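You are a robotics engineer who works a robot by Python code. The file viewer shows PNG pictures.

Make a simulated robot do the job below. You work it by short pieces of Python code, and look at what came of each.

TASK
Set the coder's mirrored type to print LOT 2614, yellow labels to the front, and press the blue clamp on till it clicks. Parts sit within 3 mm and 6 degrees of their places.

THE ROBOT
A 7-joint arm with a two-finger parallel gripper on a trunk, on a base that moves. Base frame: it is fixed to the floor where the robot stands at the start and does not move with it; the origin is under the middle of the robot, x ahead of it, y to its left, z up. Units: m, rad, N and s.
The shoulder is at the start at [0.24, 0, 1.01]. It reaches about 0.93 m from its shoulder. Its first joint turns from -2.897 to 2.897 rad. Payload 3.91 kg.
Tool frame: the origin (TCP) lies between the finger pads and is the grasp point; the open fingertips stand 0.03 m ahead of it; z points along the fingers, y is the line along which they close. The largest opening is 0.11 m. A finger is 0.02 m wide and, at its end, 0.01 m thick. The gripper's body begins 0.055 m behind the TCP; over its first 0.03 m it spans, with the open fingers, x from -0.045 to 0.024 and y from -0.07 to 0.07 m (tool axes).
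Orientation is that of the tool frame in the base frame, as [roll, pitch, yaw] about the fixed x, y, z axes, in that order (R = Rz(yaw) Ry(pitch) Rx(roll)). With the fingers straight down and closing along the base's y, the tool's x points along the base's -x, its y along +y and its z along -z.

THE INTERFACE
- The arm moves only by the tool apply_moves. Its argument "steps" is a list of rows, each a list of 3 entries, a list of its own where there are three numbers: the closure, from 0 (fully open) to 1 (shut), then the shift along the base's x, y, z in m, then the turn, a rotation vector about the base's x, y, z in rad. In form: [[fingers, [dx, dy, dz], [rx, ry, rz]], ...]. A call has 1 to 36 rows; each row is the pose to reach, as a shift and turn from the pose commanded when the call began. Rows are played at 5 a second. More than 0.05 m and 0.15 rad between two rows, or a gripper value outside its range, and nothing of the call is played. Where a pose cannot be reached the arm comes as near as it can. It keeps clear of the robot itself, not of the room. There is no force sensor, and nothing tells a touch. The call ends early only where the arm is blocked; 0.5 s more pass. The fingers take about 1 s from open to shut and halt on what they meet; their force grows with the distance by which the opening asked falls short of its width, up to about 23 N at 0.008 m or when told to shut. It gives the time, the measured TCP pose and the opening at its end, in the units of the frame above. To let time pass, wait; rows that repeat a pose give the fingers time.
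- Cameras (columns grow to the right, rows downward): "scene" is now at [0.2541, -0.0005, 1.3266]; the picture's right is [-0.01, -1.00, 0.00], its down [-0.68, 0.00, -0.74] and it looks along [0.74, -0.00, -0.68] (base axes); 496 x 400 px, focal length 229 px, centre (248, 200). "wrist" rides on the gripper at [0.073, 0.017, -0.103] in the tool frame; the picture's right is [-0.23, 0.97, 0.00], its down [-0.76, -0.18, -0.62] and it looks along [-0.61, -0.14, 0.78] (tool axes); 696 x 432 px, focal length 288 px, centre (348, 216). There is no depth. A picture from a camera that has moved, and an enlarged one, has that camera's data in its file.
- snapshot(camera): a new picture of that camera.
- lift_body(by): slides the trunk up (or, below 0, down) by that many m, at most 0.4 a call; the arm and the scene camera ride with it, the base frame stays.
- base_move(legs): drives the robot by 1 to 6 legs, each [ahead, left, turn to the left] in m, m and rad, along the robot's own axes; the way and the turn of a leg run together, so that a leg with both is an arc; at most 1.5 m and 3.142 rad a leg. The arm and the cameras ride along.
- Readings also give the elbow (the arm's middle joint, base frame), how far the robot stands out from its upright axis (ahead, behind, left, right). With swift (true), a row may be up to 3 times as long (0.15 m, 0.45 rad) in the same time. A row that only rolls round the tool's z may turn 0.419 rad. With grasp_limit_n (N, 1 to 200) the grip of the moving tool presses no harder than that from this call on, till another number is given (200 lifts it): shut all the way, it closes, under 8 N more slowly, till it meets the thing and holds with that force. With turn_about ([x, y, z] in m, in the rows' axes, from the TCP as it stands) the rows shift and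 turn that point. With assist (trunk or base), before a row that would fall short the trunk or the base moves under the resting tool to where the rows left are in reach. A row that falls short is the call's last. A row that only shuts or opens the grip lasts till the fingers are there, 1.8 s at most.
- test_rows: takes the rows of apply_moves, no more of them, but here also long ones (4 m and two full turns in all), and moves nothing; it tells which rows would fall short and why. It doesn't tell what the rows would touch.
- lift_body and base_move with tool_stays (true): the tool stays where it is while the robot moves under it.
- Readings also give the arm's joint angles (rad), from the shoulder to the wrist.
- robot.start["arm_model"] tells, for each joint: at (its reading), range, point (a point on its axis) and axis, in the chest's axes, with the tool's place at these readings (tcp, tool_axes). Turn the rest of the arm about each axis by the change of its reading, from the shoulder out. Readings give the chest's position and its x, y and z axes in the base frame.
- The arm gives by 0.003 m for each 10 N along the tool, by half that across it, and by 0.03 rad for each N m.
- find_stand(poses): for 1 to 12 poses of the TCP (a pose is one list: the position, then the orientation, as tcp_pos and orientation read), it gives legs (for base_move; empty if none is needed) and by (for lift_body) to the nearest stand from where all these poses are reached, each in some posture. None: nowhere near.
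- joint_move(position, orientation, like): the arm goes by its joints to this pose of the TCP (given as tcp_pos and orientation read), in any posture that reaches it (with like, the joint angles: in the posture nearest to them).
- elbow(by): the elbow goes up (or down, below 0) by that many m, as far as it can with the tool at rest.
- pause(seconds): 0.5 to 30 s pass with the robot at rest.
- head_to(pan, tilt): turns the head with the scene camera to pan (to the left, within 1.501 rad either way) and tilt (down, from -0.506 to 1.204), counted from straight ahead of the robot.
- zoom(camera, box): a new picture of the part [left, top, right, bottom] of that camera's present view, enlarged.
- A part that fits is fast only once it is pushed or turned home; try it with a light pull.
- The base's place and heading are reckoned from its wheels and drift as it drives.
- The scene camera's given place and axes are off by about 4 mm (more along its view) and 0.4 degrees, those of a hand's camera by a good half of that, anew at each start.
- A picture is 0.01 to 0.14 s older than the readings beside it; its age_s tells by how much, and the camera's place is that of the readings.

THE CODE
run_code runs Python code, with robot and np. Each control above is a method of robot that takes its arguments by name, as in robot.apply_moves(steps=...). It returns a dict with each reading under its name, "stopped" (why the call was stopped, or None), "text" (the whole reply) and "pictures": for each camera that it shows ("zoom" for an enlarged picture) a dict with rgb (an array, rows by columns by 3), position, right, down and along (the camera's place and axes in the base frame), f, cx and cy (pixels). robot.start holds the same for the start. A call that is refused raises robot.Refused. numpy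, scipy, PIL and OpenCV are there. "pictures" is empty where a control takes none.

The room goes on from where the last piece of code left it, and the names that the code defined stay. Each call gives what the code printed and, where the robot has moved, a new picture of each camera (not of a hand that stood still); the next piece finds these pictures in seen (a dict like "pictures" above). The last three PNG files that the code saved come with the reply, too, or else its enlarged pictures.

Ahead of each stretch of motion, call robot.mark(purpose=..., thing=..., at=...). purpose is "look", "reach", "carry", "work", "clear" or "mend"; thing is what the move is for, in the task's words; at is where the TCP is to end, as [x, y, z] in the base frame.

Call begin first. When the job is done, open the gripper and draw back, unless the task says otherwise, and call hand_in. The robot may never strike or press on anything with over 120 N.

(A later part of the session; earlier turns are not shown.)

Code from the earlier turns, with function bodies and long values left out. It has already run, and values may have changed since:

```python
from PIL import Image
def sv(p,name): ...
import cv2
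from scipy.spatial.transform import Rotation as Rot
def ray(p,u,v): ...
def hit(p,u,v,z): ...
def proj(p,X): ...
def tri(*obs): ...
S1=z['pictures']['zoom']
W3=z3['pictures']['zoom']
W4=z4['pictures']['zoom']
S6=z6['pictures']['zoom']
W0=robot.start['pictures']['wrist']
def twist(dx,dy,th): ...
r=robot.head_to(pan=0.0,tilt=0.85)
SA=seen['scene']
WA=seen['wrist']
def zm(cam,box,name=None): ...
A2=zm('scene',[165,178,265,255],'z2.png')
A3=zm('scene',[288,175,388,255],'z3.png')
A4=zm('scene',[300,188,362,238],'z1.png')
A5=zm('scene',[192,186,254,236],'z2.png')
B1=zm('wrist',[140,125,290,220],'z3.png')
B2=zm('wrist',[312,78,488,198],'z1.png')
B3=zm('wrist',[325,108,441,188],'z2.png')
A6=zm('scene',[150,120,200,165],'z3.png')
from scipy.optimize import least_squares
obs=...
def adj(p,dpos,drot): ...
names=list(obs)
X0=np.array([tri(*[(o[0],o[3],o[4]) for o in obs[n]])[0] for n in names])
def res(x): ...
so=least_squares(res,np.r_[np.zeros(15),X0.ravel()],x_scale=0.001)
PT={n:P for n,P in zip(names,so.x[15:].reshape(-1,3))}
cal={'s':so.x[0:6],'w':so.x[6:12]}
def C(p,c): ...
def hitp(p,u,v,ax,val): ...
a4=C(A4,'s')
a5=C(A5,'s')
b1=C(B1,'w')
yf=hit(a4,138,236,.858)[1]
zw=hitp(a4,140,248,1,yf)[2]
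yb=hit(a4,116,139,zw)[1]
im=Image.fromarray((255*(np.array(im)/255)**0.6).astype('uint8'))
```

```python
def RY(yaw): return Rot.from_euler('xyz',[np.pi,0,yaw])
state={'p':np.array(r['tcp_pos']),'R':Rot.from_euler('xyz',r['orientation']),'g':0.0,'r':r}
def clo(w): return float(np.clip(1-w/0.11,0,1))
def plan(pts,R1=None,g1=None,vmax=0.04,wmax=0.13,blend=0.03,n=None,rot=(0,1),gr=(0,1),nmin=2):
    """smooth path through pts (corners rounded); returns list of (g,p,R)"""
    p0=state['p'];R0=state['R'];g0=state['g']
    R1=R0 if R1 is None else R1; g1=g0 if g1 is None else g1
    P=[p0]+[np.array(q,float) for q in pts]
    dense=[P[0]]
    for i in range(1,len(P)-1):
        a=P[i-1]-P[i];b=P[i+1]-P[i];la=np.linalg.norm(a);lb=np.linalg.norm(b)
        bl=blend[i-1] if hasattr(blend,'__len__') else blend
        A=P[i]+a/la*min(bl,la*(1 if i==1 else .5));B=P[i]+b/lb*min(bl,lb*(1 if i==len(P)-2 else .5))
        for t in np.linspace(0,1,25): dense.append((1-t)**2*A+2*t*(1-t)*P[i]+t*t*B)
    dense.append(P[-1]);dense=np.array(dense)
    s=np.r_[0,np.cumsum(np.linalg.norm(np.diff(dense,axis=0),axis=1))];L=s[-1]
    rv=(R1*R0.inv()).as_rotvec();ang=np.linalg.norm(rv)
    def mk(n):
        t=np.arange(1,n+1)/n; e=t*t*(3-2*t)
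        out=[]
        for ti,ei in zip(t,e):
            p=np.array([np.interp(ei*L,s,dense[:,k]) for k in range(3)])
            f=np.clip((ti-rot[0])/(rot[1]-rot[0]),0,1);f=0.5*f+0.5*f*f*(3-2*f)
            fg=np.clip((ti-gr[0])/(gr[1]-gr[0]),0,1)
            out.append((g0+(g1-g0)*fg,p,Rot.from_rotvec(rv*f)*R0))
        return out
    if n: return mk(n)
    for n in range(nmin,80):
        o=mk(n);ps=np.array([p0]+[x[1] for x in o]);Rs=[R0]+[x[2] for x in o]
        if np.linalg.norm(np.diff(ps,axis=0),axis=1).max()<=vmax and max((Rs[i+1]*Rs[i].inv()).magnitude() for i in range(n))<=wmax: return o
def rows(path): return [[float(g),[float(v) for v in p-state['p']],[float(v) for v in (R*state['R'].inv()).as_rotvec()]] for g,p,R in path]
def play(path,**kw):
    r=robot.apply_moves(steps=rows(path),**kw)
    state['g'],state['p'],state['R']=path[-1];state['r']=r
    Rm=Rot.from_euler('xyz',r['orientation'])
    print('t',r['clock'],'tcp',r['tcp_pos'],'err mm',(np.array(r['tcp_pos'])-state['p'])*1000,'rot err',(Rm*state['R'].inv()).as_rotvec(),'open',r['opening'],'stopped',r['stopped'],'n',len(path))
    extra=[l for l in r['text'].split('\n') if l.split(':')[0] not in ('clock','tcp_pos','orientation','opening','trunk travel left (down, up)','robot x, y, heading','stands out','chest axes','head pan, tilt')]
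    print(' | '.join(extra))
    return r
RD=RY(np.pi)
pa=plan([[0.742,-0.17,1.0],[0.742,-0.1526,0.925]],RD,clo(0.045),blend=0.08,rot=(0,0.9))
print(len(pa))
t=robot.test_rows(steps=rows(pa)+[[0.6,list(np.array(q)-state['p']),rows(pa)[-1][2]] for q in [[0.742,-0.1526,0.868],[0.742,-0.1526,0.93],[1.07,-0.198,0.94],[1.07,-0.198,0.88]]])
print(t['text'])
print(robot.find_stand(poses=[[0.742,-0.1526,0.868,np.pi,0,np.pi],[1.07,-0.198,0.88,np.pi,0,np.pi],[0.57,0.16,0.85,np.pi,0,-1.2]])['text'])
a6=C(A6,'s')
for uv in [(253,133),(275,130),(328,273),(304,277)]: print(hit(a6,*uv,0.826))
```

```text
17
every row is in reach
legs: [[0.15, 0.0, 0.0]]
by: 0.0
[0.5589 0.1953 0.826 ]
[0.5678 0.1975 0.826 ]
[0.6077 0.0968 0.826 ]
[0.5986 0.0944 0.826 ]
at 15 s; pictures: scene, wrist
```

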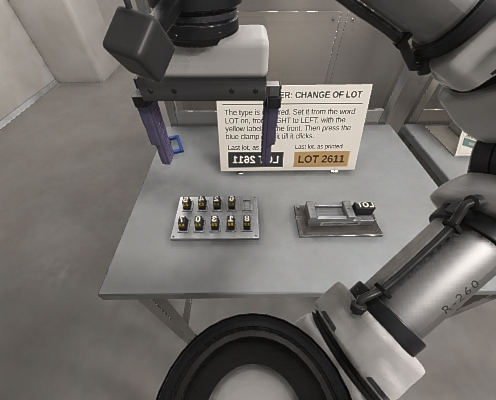

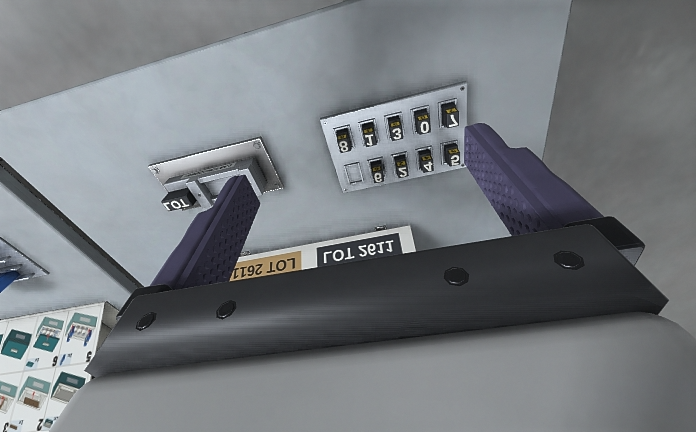

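```python
robot.mark(purpose='reach',thing='type 2',at=[0.742,-0.1526,0.870])
r=play(pa)
WB=robot.snapshot(camera='wrist')['pictures']['wrist']
print({a:b for a,b in WB.items() if a!='rgb'})
```

```text
t 18.5 tcp [0.7415, -0.1525, 0.9257] err mm [-0.5  0.1  0.7] rot err [-0.0006 -0.      0.0006] open 0.0453 stopped None n 17
joint angles: [0.836, 1.901, -1.45, 2.007, -1.222, 1.538, -0.403] | elbow: [1.0589, -0.3232, 1.1305] | joints allow a turn about the tool's z of: [3.491, -2.618] | chest position: [0.826, -0.6743, 1.0101]
{'position': array([ 0.6691, -0.1364,  1.0272]), 'right': array([0.2269, 0.9739, 0.0031]), 'down': array([ 0.7594, -0.1789,  0.6256]), 'along': array([ 0.6098, -0.1396, -0.7802]), 'f': 287.7, 'cx': 348.0, 'cy': 216.0, 'age_s': 0.04}
at 19 s; pictures: scene, wrist
```

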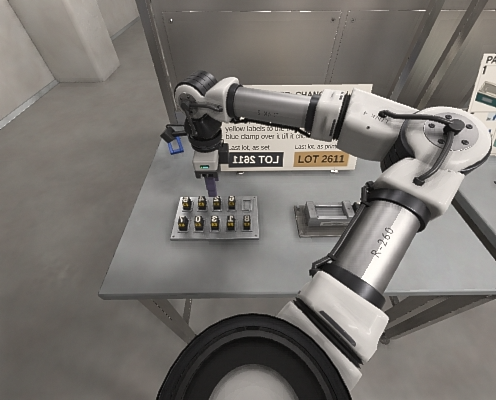

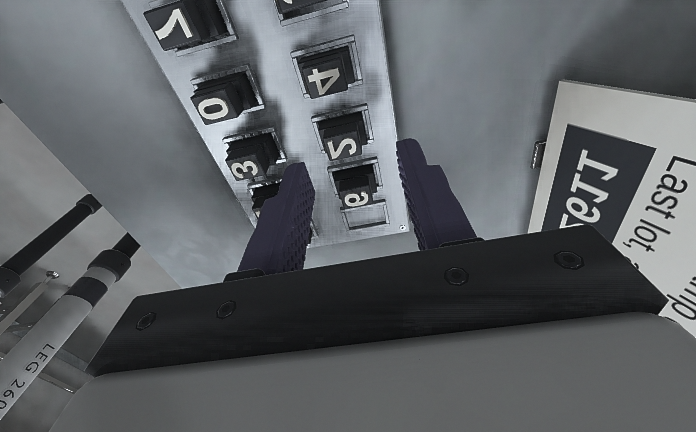

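```python
def gam(p,name,g=0.6,k=1,pts=None,crop=None):
    a=(255*(p['rgb']/255.)**g).astype('uint8')
    if k!=1: a=cv2.resize(a,None,fx=k,fy=k,interpolation=cv2.INTER_CUBIC)
    a=np.ascontiguousarray(a)
    if pts is not None:
        for u,v in pts: cv2.circle(a,(int(round(u*k*16-8)),int(round(v*k*16-8))),32,(255,0,0),-1,cv2.LINE_AA,4)
    Image.fromarray(a).save(name)
C1=zm('wrist',[270,115,450,235]);gam(C1,'z1.png',k=2)
C2=zm('wrist',[170,40,380,190]);gam(C2,'z2.png',k=2)
C3=zm('scene',[180,160,245,215]);gam(C3,'z3.png',k=2)
for n in ['0','6','tBR']: print(n,proj(C(C1,'w'),PT[n])*2,proj(C(C2,'w'),PT[n])*2)
```

```text
0 [-294.2221 -121.1892] [393.3772 335.1214]
6 [721.9436 540.5867] [1206.2705  864.5166]
tBR [1037.9241  756.5755] [1459.0428 1037.2992]
at 19 s; pictures: z1.png, z2.png, z3.png
```

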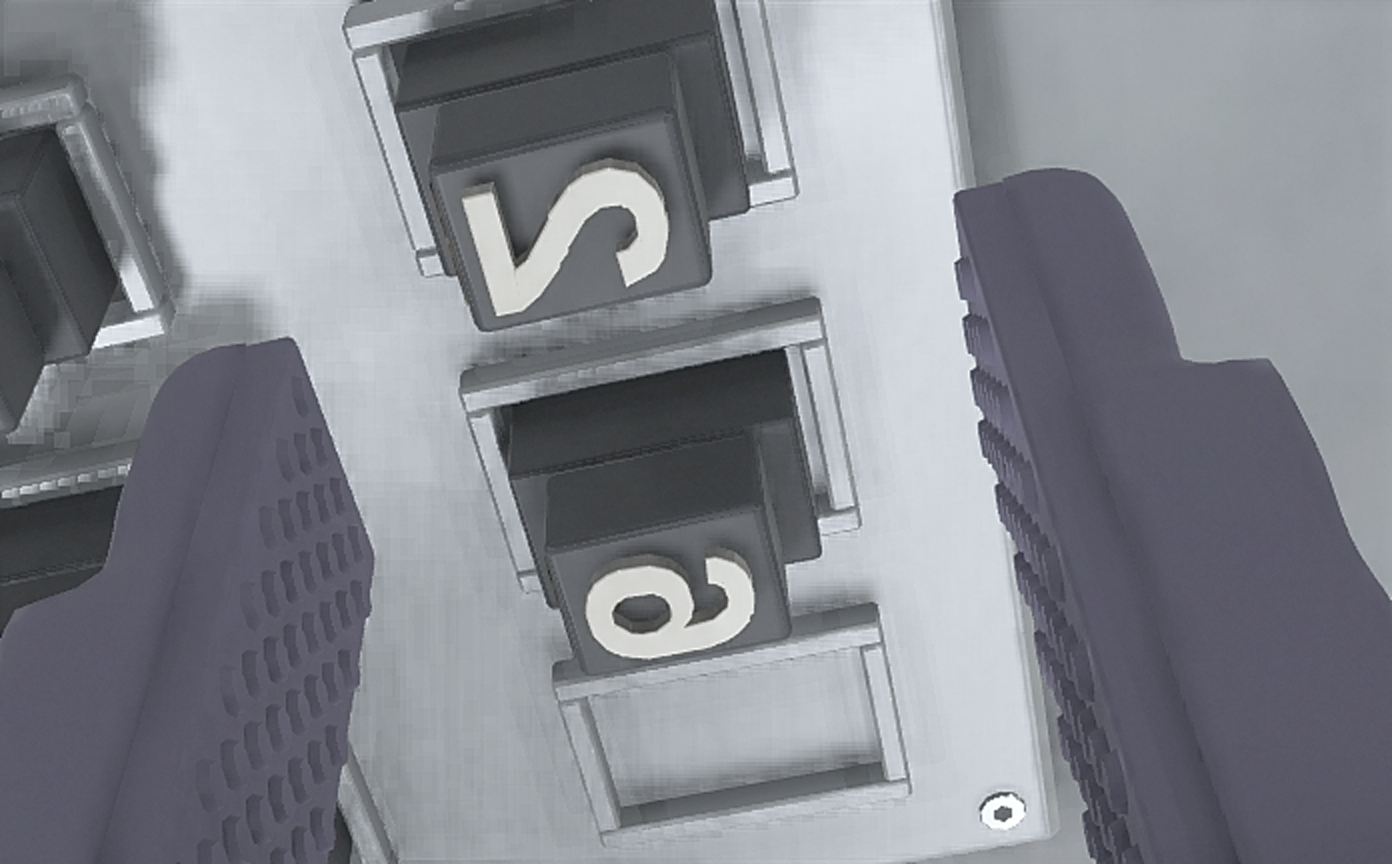

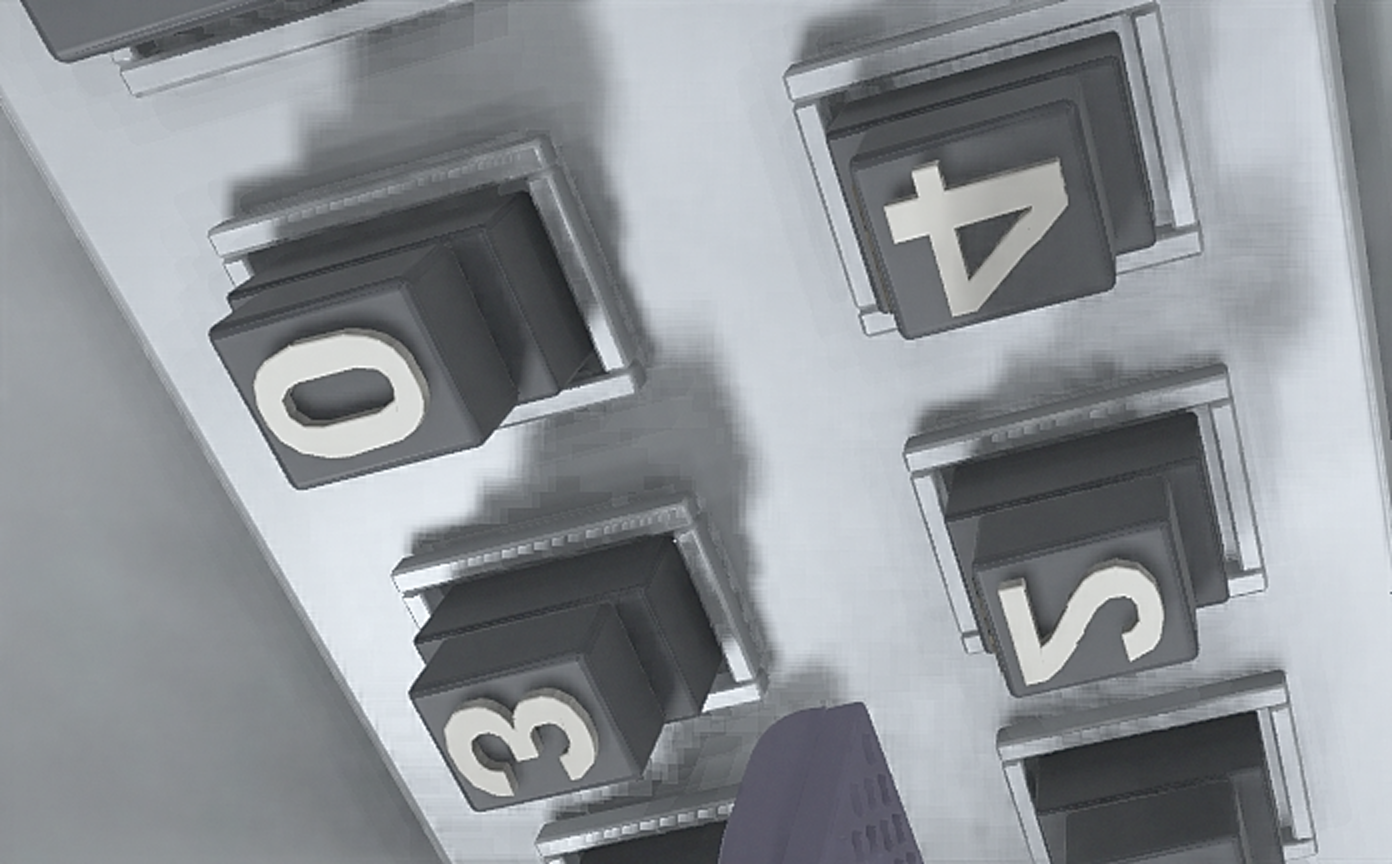

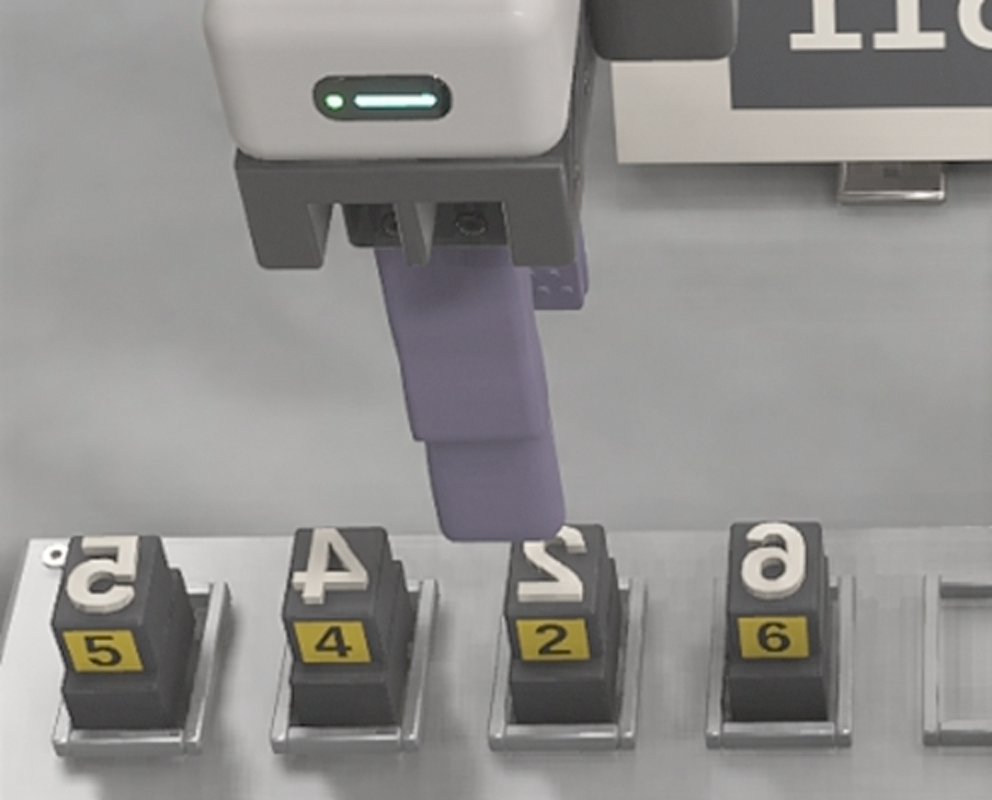

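```python
def glyph(p,u,v,rad,z=0.85,dbg=None,frac=0.6):
    g=p['rgb'].astype(float).min(2)
    H,W=g.shape;yy,xx=np.mgrid[:H,:W];roi=(xx-u)**2+(yy-v)**2<(rad*0.6)**2
    hi=np.percentile(g[roi],95);lo=np.percentile(g[roi],15)
    m=(g>lo+frac*(hi-lo)).astype('uint8')
    n,lab,st,ce=cv2.connectedComponentsWithStats(m,connectivity=4)
    cand=[i for i in range(1,n) if np.hypot(*(ce[i]-[u,v]))<rad*0.7 and max(st[i,2],st[i,3])<rad*2.6 and st[i,4]>rad*rad*0.15]
    if not cand: return None
    i=max(cand,key=lambda i:st[i,4]);vv,uu=np.nonzero(lab==i)
    uu=uu+.5;vv=vv+.5
    d=np.array(p['along'])[None]+np.outer((uu-p['cx'])/p['f'],p['right'])+np.outer((vv-p['cy'])/p['f'],p['down'])
    t=(z-p['position'][2])/d[:,2];X=p['position']+d*t[:,None];w=t**3
    c=(X*w[:,None]).sum(0)/w.sum()
    area=w.sum()/p['f']**2/abs(z-p['position'][2])
    return proj(p,c),area*1e6
seeds={'2':[(S1,'s',0,179,153,16),(W3,'w',0,403,275,16),(A5,'s',1,196,100,24),(B3,'w',1,453,344,27),(C1,'w',1,283,118,60)],
'6':[(S1,'s',0,165,99,16),(W3,'w',0,427,326,16),(A5,'s',1,316,98,24),(B3,'w',1,321,376,27),(C1,'w',1,335,302,50)],
'4':[(S1,'s',0,192,213,16),(W3,'w',0,372,216,16),(A5,'s',1,74,101,24),(B3,'w',1,592,313,27),(C2,'w',1,490,115,50)],
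'0':[(S1,'s',0,336,215,18),(A5,'s',1,48,263,24),(B3,'w',1,574,103,30),(C2,'w',1,171,196,50)],
'3':[(S1,'s',0,315,155,16),(A5,'s',1,177,262,24),(B3,'w',1,422,139,30),(C2,'w',1,260,370,45)],
'1':[(S1,'s',0,298,100,16),(A5,'s',1,309,263,24),(B3,'w',1,275,170,30)],
'8':[(S1,'s',0,281,50,16),(A5,'s',1,439,258,24),(B3,'w',1,137,206,30)]}
for n,l in seeds.items():
    obs[n]=[]
    for p,c,st,u,v,rad in l:
        o=glyph(p,u,v,rad)
        print(n,c,st,(u,v),o)
        if o is not None: obs[n].append((p,c,st,*o[0]))
obs['tBR'].append((C1,'w',1,1003/2,813/2))
```

```text
2 s 0 (179, 153) None
2 w 0 (403, 275) None
2 s 1 (196, 100) (array([194.4361, 101.2184]), np.float64(107.5196750108461))
2 w 1 (453, 344) (array([456.1601, 346.3812]), np.float64(106.17902431949784))
2 w 1 (283, 118) (array([283.3073, 118.9213]), np.float64(114.3406448160599))
6 s 0 (165, 99) None
6 w 0 (427, 326) None
6 s 1 (316, 98) (array([317.2518,  99.2268]), np.float64(117.42547469564104))
6 w 1 (321, 376) (array([321.1251, 376.3616]), np.float64(117.67494817143303))
6 w 1 (335, 302) (array([334.6362, 305.636 ]), np.float64(126.93018557354463))
4 s 0 (192, 213) (array([193.3972, 212.9249]), np.float64(110.86945712470258))
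4 w 0 (372, 216) None
4 s 1 (74, 101) (array([ 71.4477, 102.0979]), np.float64(104.41773344696433))
4 w 1 (592, 313) (array([595.0469, 317.1613]), np.float64(107.93940696357022))
4 w 1 (490, 115) (array([488.5373, 113.3474]), np.float64(112.57392399495554))
0 s 0 (336, 215) None
0 s 1 (48, 263) (array([ 47.679 , 263.2909]), np.float64(118.53388339026631))
0 w 1 (574, 103) (array([573.3819, 104.5756]), np.float64(117.52536219817559))
0 w 1 (171, 196) (array([169.6253, 198.9011]), np.float64(122.54839362101725))
3 s 0 (315, 155) None
3 s 1 (177, 262) (array([176.0137, 262.3574]), np.float64(107.91211722922566))
3 w 1 (422, 139) (array([426.1824, 138.9679]), np.float64(106.42868144678538))
3 w 1 (260, 370) (array([258.2161, 370.4644]), np.float64(111.56445619028405))
1 s 0 (298, 100) None
1 s 1 (309, 263) (array([309.7757, 262.3474]), np.float64(91.8867138738248))
1 w 1 (275, 170) (array([276.5356, 171.9918]), np.float64(90.6533051471415))
8 s 0 (281, 50) None
8 s 1 (439, 258) (array([439.3097, 258.6278]), np.float64(124.68903034104507))
8 w 1 (137, 206) (array([136.6932, 207.7191]), np.float64(124.4199418206955))
at 19 s; pictures: none, as the robot has not moved
```

```python
def pose(r): return np.array(r['tcp_pos']),Rot.from_euler('xyz',r['orientation'])
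def camR(p): return np.stack([p['right'],p['down'],p['along']],1)
ms=[]
for rr,p in [(robot.start,W0),(state['r'],WB)]:
    t,R=pose(rr);ms.append((R.inv().apply(np.array(p['position'])-t),R.inv().as_matrix()@camR(p)));print(ms[-1])
mt=np.mean([m[0] for m in ms],0);mR=Rot.from_matrix([m[1] for m in ms]).mean().as_matrix()
def intool(p):
    q=dict(p);q['position']=mt;q['right'],q['down'],q['along']=mR.T;return q
for n,l in seeds.items():
    for p,c,st,u,v,rad in l:
        if st==0 and not any(o[0] is p for o in obs[n]): obs[n].append((p,c,st,u,v))
fobs=[(C1,0.0453,+1,-1,293/2,338/2),(C1,0.0453,-1,-1,374/2,556/2),(C1,0.0453,1,1,956/2,192/2),
      (W3,0.1101,1,-1,273,18),(W3,0.1101,-1,-1,329,128),(W4,0.1101,1,1,526,290)]
pid={}
def fit(usef=True,verbose=True):
    global PT,cal,FP
    names=list(obs)
    X0=np.array([tri(*[(o[0],o[3],o[4]) for o in obs[n]])[0] for n in names])
    views=sorted({tuple(np.round(o[0]['position'],4)) for n in names for o in obs[n] if o[1]=='w'})
    nv=len(views)
    def res(x):
        cs={'s':x[0:6],'w':x[6:12]};dr=x[12:15];fp=x[15:18];vj=x[18:18+6*nv].reshape(-1,6);X=x[18+6*nv:].reshape(-1,3);out=[]
        cache={}
        for n,P in zip(names,X):
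            for p,c,st,u,v in obs[n]:
                Q=P
                if st==0: Q=Rot.from_rotvec([0,0,dr[2]]).apply(P-[.8,-.2,0])+[.8+dr[0],-.2+dr[1],0]
                if id(p) not in cache:
                    e=cs[c]+(vj[views.index(tuple(np.round(p['position'],4)))] if c=='w' else 0)
                    cache[id(p)]=adj(p,e[:3],e[3:])
                out+=list((proj(cache[id(p)],Q)-[u,v])/(3.0 if st==0 else 1.2))
        if usef:
            for p,w,sx,sy,u,v in fobs:
                q=adj(intool(p),cs['w'][:3],cs['w'][3:])
                out+=list((proj(q,[sx*(0.01+fp[0]),sy*(w/2+fp[1]),0.03+fp[2]])-[u,v])/2.5)
        out+=list(x[0:3]/.004)+list(x[3:6]/.005)+list(x[6:9]/.002)+list(x[9:12]/.003)+list(dr/[.02,.02,.03])+list(fp/.001)+list((vj/([.0003]*3+[.001]*3)).ravel())
        return np.array(out)
    so=least_squares(res,np.r_[np.zeros(18+6*nv),X0.ravel()],x_scale=0.001)
    PT={n:P for n,P in zip(names,so.x[18+6*nv:].reshape(-1,3))};cal={'s':so.x[0:6],'w':so.x[6:12]};FP=so.x[15:18]
    if verbose:
        print('cal',so.x[:18],'maxres',np.abs(so.fun).max(),'cost',so.cost)
        for n in names: print(n,PT[n])
    return so
so=fit(False);so=fit(True)
```

```text
(array([ 0.0723,  0.0169, -0.1033]), array([[-0.2271, -0.762 , -0.6063],
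       [ 0.9739, -0.1774, -0.1419],
       [ 0.0005, -0.6227,  0.7825]]))
(array([ 0.0724,  0.0161, -0.1015]), array([[-0.2275, -0.7593, -0.6097],
       [ 0.9738, -0.1797, -0.1395],
       [-0.0037, -0.6255,  0.7803]]))
cal [-0.0048 -0.0017  0.0031 -0.004  -0.0045 -0.0032 -0.0015 -0.0003 -0.0009
 -0.002  -0.0016  0.0015  0.0114 -0.0039 -0.0218  0.     -0.      0.    ] maxres 2.0029449581028067 cost 14.532326269572602
tFL [ 0.642  -0.255   0.8303]
tBL [ 0.6419 -0.1282  0.8308]
tBR [ 0.8471 -0.1284  0.831 ]
tFR [ 0.8468 -0.2558  0.8315]
8 [ 0.8249 -0.2253  0.8624]
0 [ 0.7043 -0.2248  0.8616]
6 [ 0.7851 -0.1588  0.8619]
hL [ 0.9892 -0.2021  0.8669]
hR [ 1.0813 -0.2028  0.8681]
O [ 1.117  -0.203   0.8847]
bFL [ 0.9647 -0.2482  0.8324]
bBL [ 0.9649 -0.1683  0.8322]
bFR [ 1.1538 -0.2486  0.8336]
2 [ 0.7444 -0.159   0.8619]
4 [ 0.7036 -0.1589  0.8621]
3 [ 0.7438 -0.225   0.8617]
1 [ 0.785  -0.2258  0.8618]
cal [-0.0042 -0.0014  0.0047 -0.0049 -0.0052 -0.003  -0.0024 -0.0001  0.0006
 -0.0001 -0.0008  0.0014  0.0102 -0.003  -0.0226 -0.0004  0.0009 -0.0003] maxres 1.9953298486363973 cost 16.79993284618584
tFL [ 0.6427 -0.2554  0.83  ]
tBL [ 0.6426 -0.1291  0.8304]
tBR [ 0.8472 -0.1291  0.8303]
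tFR [ 0.847  -0.2561  0.8309]
8 [ 0.8252 -0.2257  0.8617]
0 [ 0.7049 -0.2252  0.8611]
6 [ 0.7854 -0.1594  0.8613]
hL [ 0.9891 -0.2024  0.8661]
hR [ 1.081  -0.203   0.8671]
O [ 1.1167 -0.2032  0.8835]
bFL [ 0.9647 -0.2484  0.8317]
bBL [ 0.9648 -0.1688  0.8314]
bFR [ 1.1535 -0.2487  0.8325]
2 [ 0.7448 -0.1597  0.8614]
4 [ 0.7042 -0.1596  0.8616]
3 [ 0.7442 -0.2254  0.8611]
1 [ 0.7854 -0.2262  0.8613]
at 19 s; pictures: none, as the robot has not moved
```

```python
s=robot.snapshot(camera='wrist');print(s['text'])
for p in [WB,C1,C2,s['pictures']['wrist'],seen['wrist']]: print(p['position'],p['along'],p['right'])
for p in [WA,B1,B2,B3]: print(p['position'],p['along'],p['right'])
for p in [SA,A5,C3]: print(p['position'],p['along'],p['right'])
print(state['r']['tcp_pos'],state['r']['orientation'],state['r']['pictures'].keys())
for k,p in state['r']['pictures'].items(): print(k,p['position'],p['along'],p['right'])
print(s.keys())
```

```text
taken
[ 0.6691 -0.1364  1.0272] [ 0.6098 -0.1396 -0.7802] [0.2269 0.9739 0.0031]
[ 0.6691 -0.1364  1.0272] [ 0.6098 -0.1396 -0.7802] [0.2269 0.9739 0.0031]
[ 0.6691 -0.1364  1.0272] [ 0.6098 -0.1396 -0.7802] [0.2269 0.9739 0.0031]
[ 0.6691 -0.1364  1.0272] [ 0.6098 -0.1396 -0.7802] [0.2269 0.9739 0.0031]
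[ 0.6691 -0.1364  1.0272] [ 0.6098 -0.1396 -0.7802] [0.2269 0.9739 0.0031]
[ 0.7707 -0.4059  1.2657] [ 0.1534  0.6047 -0.7816] [-0.9695  0.2451 -0.0005]
[ 0.7707 -0.4059  1.2657] [ 0.1534  0.6047 -0.7816] [-0.9695  0.2451 -0.0005]
[ 0.7707 -0.4059  1.2657] [ 0.1534  0.6047 -0.7816] [-0.9695  0.2451 -0.0005]
[ 0.7707 -0.4059  1.2657] [ 0.1534  0.6047 -0.7816] [-0.9695  0.2451 -0.0005]
[ 0.8283 -0.5651  1.318 ] [ 0.0125  0.66   -0.7511] [ 0.9998 -0.0189  0.    ]
[ 0.8283 -0.5651  1.318 ] [ 0.0125  0.66   -0.7511] [ 0.9998 -0.0189  0.    ]
[ 0.8283 -0.5651  1.3179] [ 0.0124  0.66   -0.7511] [ 0.9998 -0.0188  0.    ]
[0.7415, -0.1525, 0.9257] [-3.141, 0.0, -3.141] dict_keys([])
dict_keys(['stopped', 'text', 'taken', 'pictures'])
at 19 s; pictures: none, as the robot has not moved
```

```python
rr=robot.pause(seconds=0.5);print(rr['text'])
p=robot.snapshot(camera='wrist')['pictures']['wrist'];print(p['position'],p['along'],p['right'])
t,R=pose(rr);print(R.inv().apply(np.array(p['position'])-t),R.inv().as_matrix()@camR(p))
print(np.abs(p['rgb'].astype(float)-WB['rgb']).mean())
```

```text
clock: 19.0
tcp_pos: [0.7417, -0.1527, 0.9259]
orientation: [-3.141, 0.0, -3.139]
opening: 0.0453
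joint angles: [0.836, 1.901, -1.45, 2.007, -1.222, 1.538, -0.405]
elbow: [1.0589, -0.3232, 1.1305]
trunk travel left (down, up): [-0.525, 0.157]
robot x, y, heading: [0.8209, -0.8161, 1.551]
stands out: [0.716, 0.34, 0.34, 0.34]
chest position: [0.826, -0.6743, 1.0101]
chest axes: [[0.0172, 0.9999, 0.0], [-0.9999, 0.0172, 0.0], [0.0, 0.0, 1.0]]
head pan, tilt: [-0.002, 0.85]
[ 0.6692 -0.1366  1.0273] [ 0.6099 -0.1392 -0.7801] [0.2263 0.9741 0.0032]
[ 0.0725  0.0162 -0.1014] [[-0.2288 -0.7589 -0.6095]
 [ 0.9735 -0.1808 -0.1403]
 [-0.0038 -0.6256  0.7802]]
3.6919611182063288
at 19 s; pictures: scene, wrist
```

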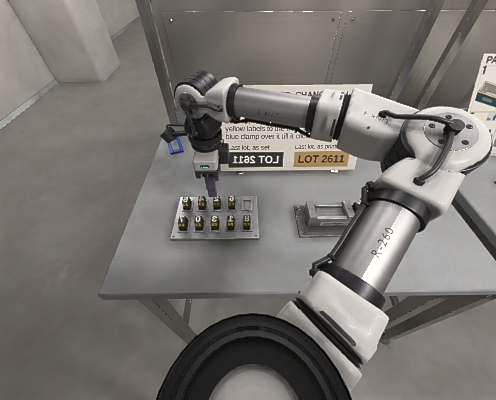

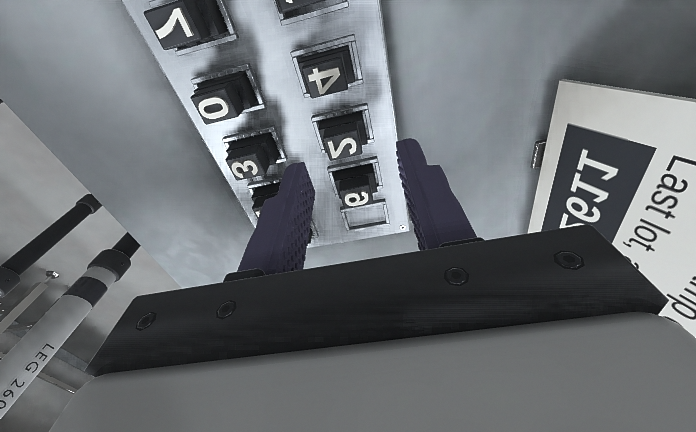

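```python
import inspect
JP,JR=0.0008,0.0025
src='''
def fit(usef=True,verbose=True,show=None):
    global PT,cal,FP,VJ
    names=list(obs)
    X0=np.array([tri(*[(o[0],o[3],o[4]) for o in obs[n]])[0] for n in names])
    key=lambda p: tuple(np.round(p['position'],4))
    views=sorted({key(o[0]) for n in names for o in obs[n] if o[1]=='w'})
    nv=len(views)
    pics={}
    for i,n in enumerate(names):
        for p,c,st,u,v in obs[n]: pics.setdefault(id(p),[p,c,st,[],[]]);pics[id(p)][3].append(i);pics[id(p)][4].append((u,v))
    def res(x):
        cs={'s':x[0:6],'w':x[6:12]};dr=x[12:15];fp=x[15:18];vj=x[18:18+6*nv].reshape(-1,6);X=x[18+6*nv:].reshape(-1,3);out=[]
        for p,c,st,ii,uv in pics.values():
            Q=X[ii]
            if st==0: Q=Rot.from_rotvec([0,0,dr[2]]).apply(Q-[.8,-.2,0])+[.8+dr[0],-.2+dr[1],0]
            e=cs[c]+(vj[views.index(key(p))] if c=='w' else 0)
            out+=list(((proj(adj(p,e[:3],e[3:]),Q)-np.array(uv))/(3.0 if st==0 else 1.2)).ravel())
        if usef:
            for p,w,sx,sy,u,v in fobs:
                q=adj(intool(p),cs['w'][:3],cs['w'][3:])
                out+=list((proj(q,[sx*(0.01+fp[0]),sy*(w/2+fp[1]),0.03+fp[2]])-[u,v])/2.5)
        out+=list(x[0:3]/.004)+list(x[3:6]/.005)+list(x[6:9]/.002)+list(x[9:12]/.003)+list(dr/[.02,.02,.03])+list(fp/.001)+list((vj/([JP]*3+[JR]*3)).ravel())
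        return np.array(out)
    so=least_squares(res,np.r_[np.zeros(18+6*nv),X0.ravel()],x_scale=0.001)
    PT={n:P for n,P in zip(names,so.x[18+6*nv:].reshape(-1,3))};cal={'s':so.x[0:6],'w':so.x[6:12]};FP=so.x[15:18]
    VJ={k:v for k,v in zip(views,so.x[18:18+6*nv].reshape(-1,6))}
    sd=np.sqrt(np.diag(np.linalg.inv(so.jac.T@so.jac)))[18+6*nv:].reshape(-1,3)
    if verbose:
        print('cal',so.x[:18],'maxres',np.abs(so.fun).max(),'cost',so.cost)
        for n,s in zip(names,sd):
            if show is None or n in show: print(n,PT[n],'sd',s*1000)
    return so
def C(p,c):
    e=cal[c]+(VJ.get(tuple(np.round(p['position'],4)),0) if c=='w' else 0)
    return adj(p,e[:3],e[3:])
'''
exec(src)
so=fit(True);print(VJ)
c3=C(C3,'s')
print(hitp(c3,501/2,540/2,1,-0.1527-0.0226-0.006),hitp(c3,437/2,525/2,1,-0.1527-0.0226-0.008),hitp(c3,565/2,525/2,1,-0.1527-0.0226))
```

```text
cal [-0.0043 -0.001   0.0045 -0.0044 -0.0045 -0.0031 -0.0023 -0.0002  0.0007
 -0.0006 -0.0013  0.0013  0.0103 -0.0036 -0.0224 -0.0004  0.0009 -0.0003] maxres 1.958261148102428 cost 15.797060266011664
tFL [ 0.6428 -0.2554  0.8298] sd [1.0173 1.0193 1.9922]
tBL [ 0.6427 -0.129   0.8302] sd [1.0414 1.2252 2.0201]
tBR [ 0.8474 -0.1291  0.8302] sd [1.0746 0.9911 1.9411]
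tFR [ 0.8472 -0.2561  0.8307] sd [1.0075 1.0678 2.3682]
8 [ 0.8254 -0.2257  0.8615] sd [0.8848 1.0264 2.1031]
0 [ 0.705  -0.2252  0.8609] sd [0.8132 0.8239 1.6247]
6 [ 0.7856 -0.1594  0.8611] sd [0.875  0.8439 1.6982]
hL [ 0.9894 -0.2025  0.8659] sd [1.4834 1.3065 2.3221]
hR [ 1.0814 -0.2031  0.867 ] sd [2.0423 1.5155 2.5424]
O [ 1.1171 -0.2033  0.8835] sd [2.3627 1.6179 2.6057]
bFL [ 0.9649 -0.2485  0.8315] sd [1.4207 1.1482 2.4851]
bBL [ 0.9652 -0.1688  0.8312] sd [1.4437 1.4017 2.5055]
bFR [ 1.1539 -0.2488  0.8324] sd [2.7066 1.5594 3.0027]
2 [ 0.7449 -0.1596  0.8612] sd [0.8384 0.8295 1.7068]
4 [ 0.7043 -0.1595  0.8614] sd [0.8287 0.8368 1.746 ]
3 [ 0.7444 -0.2254  0.8609] sd [0.8144 0.8073 1.6343]
1 [ 0.7855 -0.2261  0.861 ] sd [0.8368 1.0041 2.0577]
{(np.float64(0.4074), np.float64(0.0608), np.float64(1.2655)): array([-0.0001,  0.0001, -0.    , -0.0008, -0.0007, -0.    ]), (np.float64(0.6691), np.float64(-0.1364), np.float64(1.0272)): array([ 0.0002,  0.0001,  0.    ,  0.0001, -0.0002,  0.0003]), (np.float64(0.7707), np.float64(-0.4059), np.float64(1.2657)): array([-0.    , -0.0004, -0.0002,  0.0005,  0.0005,  0.0005])}
[ 0.7412 -0.1813  0.8913] [ 0.7313 -0.1833  0.8975] [ 0.7514 -0.1753  0.8883]
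at 19 s; pictures: none, as the robot has not moved
```

```python
c1=C(C1,'w');c2=C(C2,'w')
zt=0.8598
def quad(p,uv,z,k=2):
    P=np.array([hit(p,u/k,v/k,z) for u,v in uv]);c=P.mean(0)
    e=[P[(i+1)%4]-P[i] for i in range(4)]
    print('centre',c,'sides mm',[round(float(np.linalg.norm(x))*1000,1) for x in e],'angles',[round(float((np.degrees(np.arctan2(x[1],x[0]))+45)%90-45),1) for x in e]);return c
quad(c1,[(431,171),(676,107),(713,283),(480,334)],zt)
quad(c1,[(547,551),(770,503),(793,636),(583,675)],zt)
quad(c2,[(850,158),(1078,98),(1117,288),(902,342)],zt)
quad(c2,[(208,329),(403,281),(483,444),(297,492)],zt)
# shoulder of 2: left face plane
xl=hit(c1,431/2,171/2,zt)[0]
for uv in [(437,107),(672,53),(398,111),(715,34),(400,75)]: print(uv,hitp(c1,uv[0]/2,uv[1]/2,0,xl),hitp(c1,uv[0]/2,uv[1]/2,0,xl-.0005))
print(hit(c1,715/2,34/2,0.846),hit(c1,750/2,210/2,0.846),hit(c1,397/2,111/2,0.846))
a5=C(A5,'s')
yf=hit(a5,150+112/6,60+415/6,zt)[1];print(yf)
for uv in [(112,415),(415,412),(130,588),(428,585)]: print(hitp(a5,150+uv[0]/6,60+uv[1]/6,1,yf))
for uv in [(128,640),(443,632),(150,780)]: print(hitp(a5,150+uv[0]/6,60+uv[1]/6,1,yf-0.005))
a4=C(A4,'s');b1=C(B1,'w')
for uv in [(50,106),(103,106),(78,236),(138,236),(343,103),(396,103),(389,232),(446,232)]: print('blocktop',uv,hit(a4,*uv,0.866))
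```

```text
centre [ 0.7447 -0.1589  0.8598] sides mm [21.4, 16.4, 21.3, 15.8] angles [1.9, -0.6, 0.2, -0.2]
centre [ 0.7844 -0.1588  0.8598] sides mm [22.0, 16.0, 21.5, 15.4] angles [1.1, -2.2, -0.2, -0.7]
centre [ 0.7047 -0.1589  0.8598] sides mm [21.4, 16.5, 21.5, 16.6] angles [-0.1, -1.0, 0.1, -1.3]
centre [ 0.7047 -0.2245  0.8598] sides mm [20.5, 16.1, 20.9, 16.5] angles [-0.9, 0.7, 0.4, -0.6]
(437, 107) [ 0.737  -0.1699  0.8457] [ 0.7365 -0.1697  0.8471]
(672, 53) [ 0.737  -0.1483  0.8458] [ 0.7365 -0.1482  0.8472]
(398, 111) [ 0.737  -0.1737  0.8445] [ 0.7365 -0.1734  0.8459]
(715, 34) [ 0.737  -0.1443  0.8437] [ 0.7365 -0.1442  0.845 ]
(400, 75) [ 0.737  -0.1742  0.8356] [ 0.7365 -0.174   0.837 ]
[ 0.7361 -0.1442  0.846 ] [ 0.7531 -0.1443  0.846 ] [ 0.7364 -0.1735  0.846 ]
-0.17067292976810244
[ 0.7373 -0.1707  0.8598]
[ 0.7538 -0.1707  0.8598]
[ 0.7365 -0.1707  0.845 ]
[ 0.7531 -0.1707  0.845 ]
[ 0.737  -0.1757  0.8465]
[ 0.7544 -0.1757  0.8469]
[ 0.7368 -0.1757  0.8342]
blocktop (50, 106) [ 0.9796 -0.1765  0.866 ]
blocktop (103, 106) [ 0.9968 -0.1768  0.866 ]
blocktop (78, 236) [ 0.9787 -0.2288  0.866 ]
blocktop (138, 236) [ 0.997  -0.2291  0.866 ]
blocktop (343, 103) [ 1.0748 -0.1766  0.866 ]
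blocktop (396, 103) [ 1.092  -0.1769  0.866 ]
blocktop (389, 232) [ 1.074  -0.2287  0.866 ]
blocktop (446, 232) [ 1.0914 -0.229   0.866 ]
at 19 s; pictures: none, as the robot has not moved
```

```python
r=play(plan([[0.7422,-0.159,0.905],[0.7422,-0.159,0.8795]],g1=clo(0.034),vmax=0.018,blend=0.012))
D1=zm('wrist',[270,105,450,225]);gam(D1,'z1.png',k=2)
D2=zm('scene',[185,178,245,226]);gam(D2,'z2.png',k=2)
t,R=pose(r);print(R.inv().apply(np.array(D1['position'])-t))
```

```text
t 20.3 tcp [0.7416, -0.1598, 0.879] err mm [-0.6 -0.8 -0.5] rot err [-0.0016 -0.002   0.0026] open 0.0364 stopped None n 4
joint angles: [0.834, 1.854, -1.534, 2.063, -1.304, 1.473, -0.37] | elbow: [1.0672, -0.3208, 1.1129] | joints allow a turn about the tool's z of: [3.491, -2.618] | chest position: [0.826, -0.6744, 1.0101]
[ 0.072   0.018  -0.1043]
at 20 s; pictures: scene, wrist, z1.png, z2.png
```

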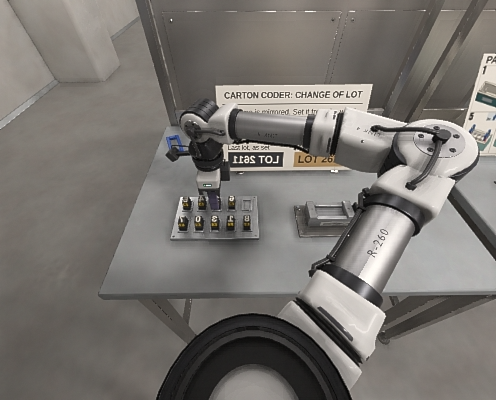

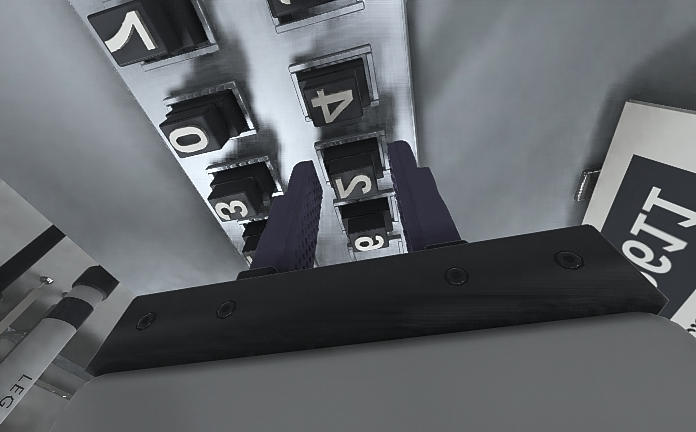

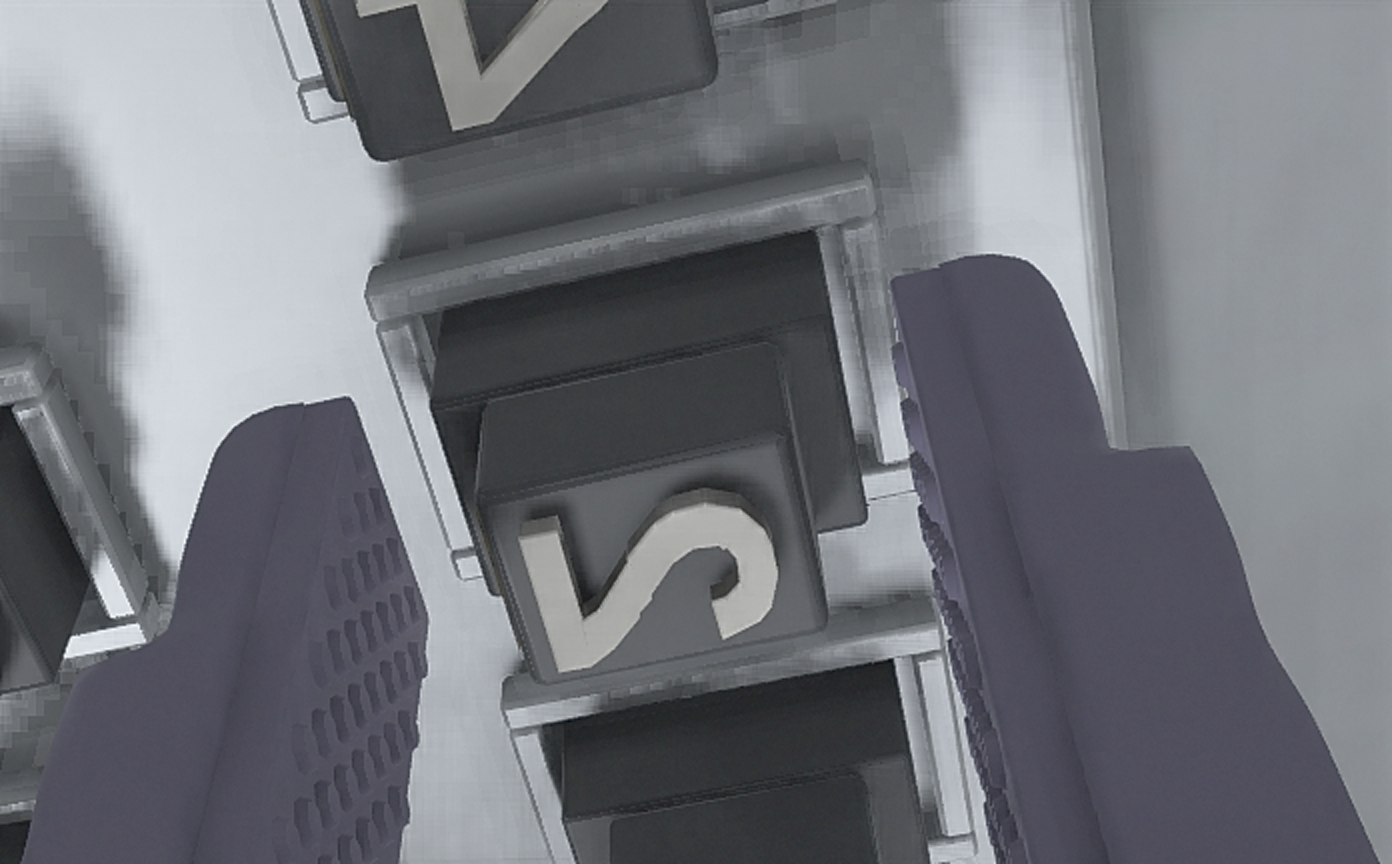

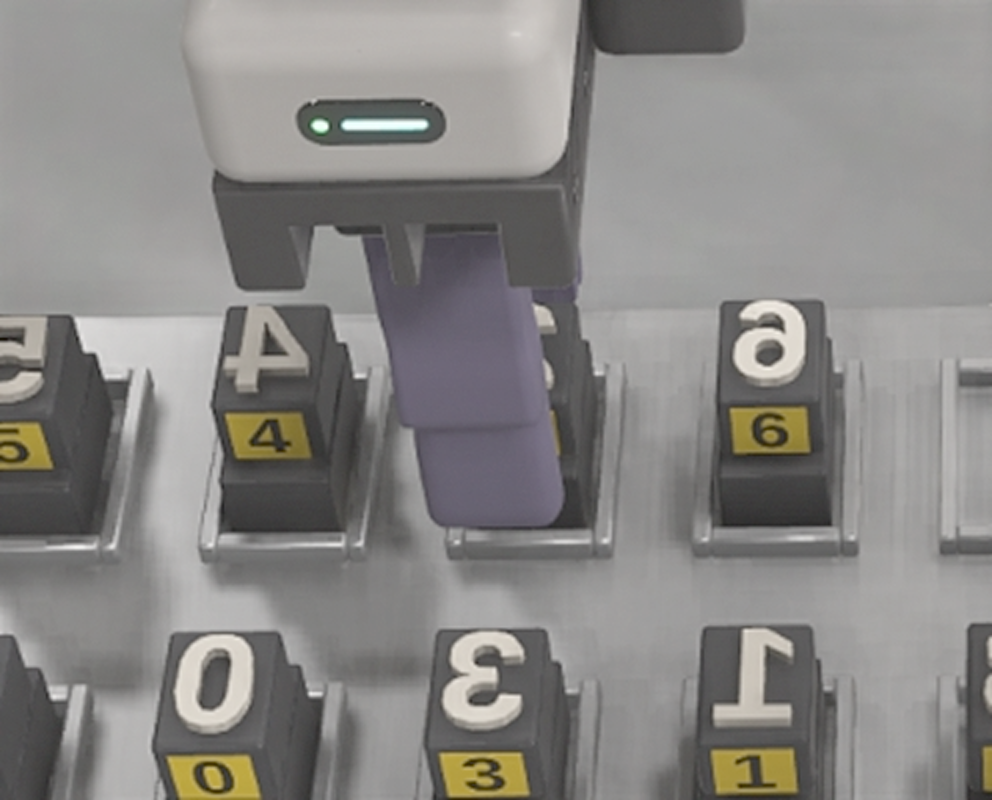

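```python
mt=np.array([0.0724,0.017,-0.1032])
D3=zm('wrist',[150,60,410,260])
def addglyph(p,names,c='w',size=0.0085):
    for n in names:
        q=C(p,c);u,v=proj(q,PT[n]);dist=(PT[n]-q['position'])@q['along']
        if not(20<u<p['rgb'].shape[1]-20 and 20<v<p['rgb'].shape[0]-20): continue
        o=glyph(p,u,v,size*p['f']/dist*1.1,z=PT[n][2])
        print(n,(round(u,1),round(v,1)),o)
        if o is not None and 80<o[1]<135: obs[n].append((p,c,1,*o[0]))
addglyph(D3,['2','6','4','0','3'])
so=fit(True,show=['2','6','4','1','hL','hR']);print(VJ)
def CT(p): return adj(intool(p),cal['w'][:3],cal['w'][3:])
d1=C(D1,'w');quad(d1,[(476,497),(786,434),(829,629),(536,686)],PT['2'][2]-0.0014)
dt=CT(D1)
for zz in [0.017,0.019,0.021]: quad(dt,[(476,497),(786,434),(829,629),(536,686)],zz)
for uv in [(353,397),(428,620),(892,279)]: print(hit(dt,uv[0]/2,uv[1]/2,0.03))
```

```text
2 (np.float64(503.9), np.float64(268.0)) (array([506.786 , 272.3485]), np.float64(102.38078057378414))
6 (np.float64(537.5), np.float64(392.0)) None
4 (np.float64(457.9), np.float64(91.7)) (array([461.0508,  94.5772]), np.float64(104.61747432478333))
0 (np.float64(151.1), np.float64(168.1)) (array([150.2632, 172.7612]), np.float64(112.07175756494489))
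3 (np.float64(241.1), np.float64(317.0)) (array([241.2163, 322.2215]), np.float64(101.79797516623))
cal [-0.0041 -0.0012  0.0053 -0.0046 -0.0049 -0.0029 -0.0029 -0.0004  0.0013
 -0.0009 -0.0008  0.0014  0.0098 -0.0029 -0.0224 -0.0004  0.0009 -0.0005] maxres 1.9493222904931429 cost 18.0467060771928
6 [ 0.7856 -0.1596  0.8616] sd [0.7685 0.6449 1.4666]
hL [ 0.989  -0.2026  0.8663] sd [1.3527 1.2231 2.1344]
hR [ 1.0808 -0.2032  0.8674] sd [1.8896 1.4436 2.3595]
2 [ 0.7451 -0.1599  0.8617] sd [0.7308 0.6129 1.4614]
4 [ 0.7045 -0.1598  0.8618] sd [0.7015 0.6163 1.5147]
1 [ 0.7856 -0.2263  0.8615] sd [0.7373 0.8958 1.8642]
{(np.float64(0.4074), np.float64(0.0608), np.float64(1.2655)): array([-0.0001,  0.0002, -0.    , -0.001 , -0.0004, -0.0001]), (np.float64(0.6691), np.float64(-0.1364), np.float64(1.0272)): array([ 0.0005,  0.0005, -0.0004, -0.0005, -0.0001, -0.0001]), (np.float64(0.6693), np.float64(-0.1418), np.float64(0.9831)): array([-0.0003, -0.0004,  0.0006,  0.0005, -0.0001,  0.0005]), (np.float64(0.7707), np.float64(-0.4059), np.float64(1.2657)): array([ 0.0001, -0.0003, -0.0003,  0.0003,  0.0009,  0.0006])}
centre [ 0.7446 -0.1592  0.8603] sides mm [21.1, 15.9, 21.3, 16.0] angles [-0.1, 0.9, 0.3, 0.2]
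centre [-0.0011  0.0002  0.017 ] sides mm [20.7, 15.6, 20.9, 15.7] angles [0.3, -0.8, -0.1, -0.1]
centre [-0.0024 -0.      0.019 ] sides mm [21.0, 15.8, 21.2, 16.0] angles [0.3, -0.8, -0.1, -0.1]
centre [-0.0036 -0.0002  0.021 ] sides mm [21.4, 16.1, 21.6, 16.2] angles [0.3, -0.8, -0.1, -0.1]
[ 0.0094 -0.0191  0.03  ]
[-0.01   -0.0193  0.03  ]
[0.0094 0.0192 0.03  ]
at 20 s; pictures: 042_zoom.png
```

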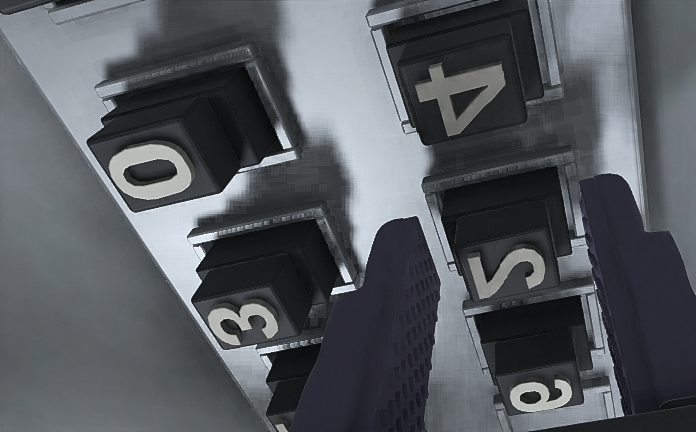

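```python
def grip(g,**kw): return play([(g,state['p'],state['R'])],**kw)
r=grip(1.0,grasp_limit_n=15)
E0=zm('wrist',[270,105,450,225])
if 0.016<r['opening']<0.025:
    robot.mark(purpose='carry',thing='type 2',at=[1.0605,-0.203,0.8995])
    p0=state['p']
    r=play(plan([[p0[0],p0[1],0.95],[1.03,-0.20,0.95],[1.0605,-0.203,0.932]],blend=[0.04,0.03],vmax=0.04))
E1=zm('wrist',[270,105,450,225]);gam(E0,'z1.png',k=2);gam(E1,'z2.png',k=2)
```

```text
t 22.4 tcp [0.7416, -0.1599, 0.879] err mm [-0.6 -0.9 -0.5] rot err [-0.0016 -0.002   0.0026] open 0.0212 stopped None n 1
joint angles: [0.834, 1.854, -1.534, 2.063, -1.304, 1.473, -0.37] | elbow: [1.0672, -0.3208, 1.1129] | joints allow a turn about the tool's z of: [3.491, -2.618] | chest position: [0.826, -0.6743, 1.0101]
t 25.8 tcp [1.0601, -0.2031, 0.9331] err mm [-0.4 -0.1  1.1] rot err [-0.0006 -0.003  -0.0036] open 0.0 stopped None n 15
joint angles: [1.553, 1.745, -1.347, 1.976, -1.323, 1.705, -1.126] | elbow: [1.1821, -0.5394, 1.0829] | joints allow a turn about the tool's z of: [1.92, -1.92] | chest position: [0.826, -0.6744, 1.0101]
at 26 s; pictures: scene, wrist, z1.png, z2.png
```

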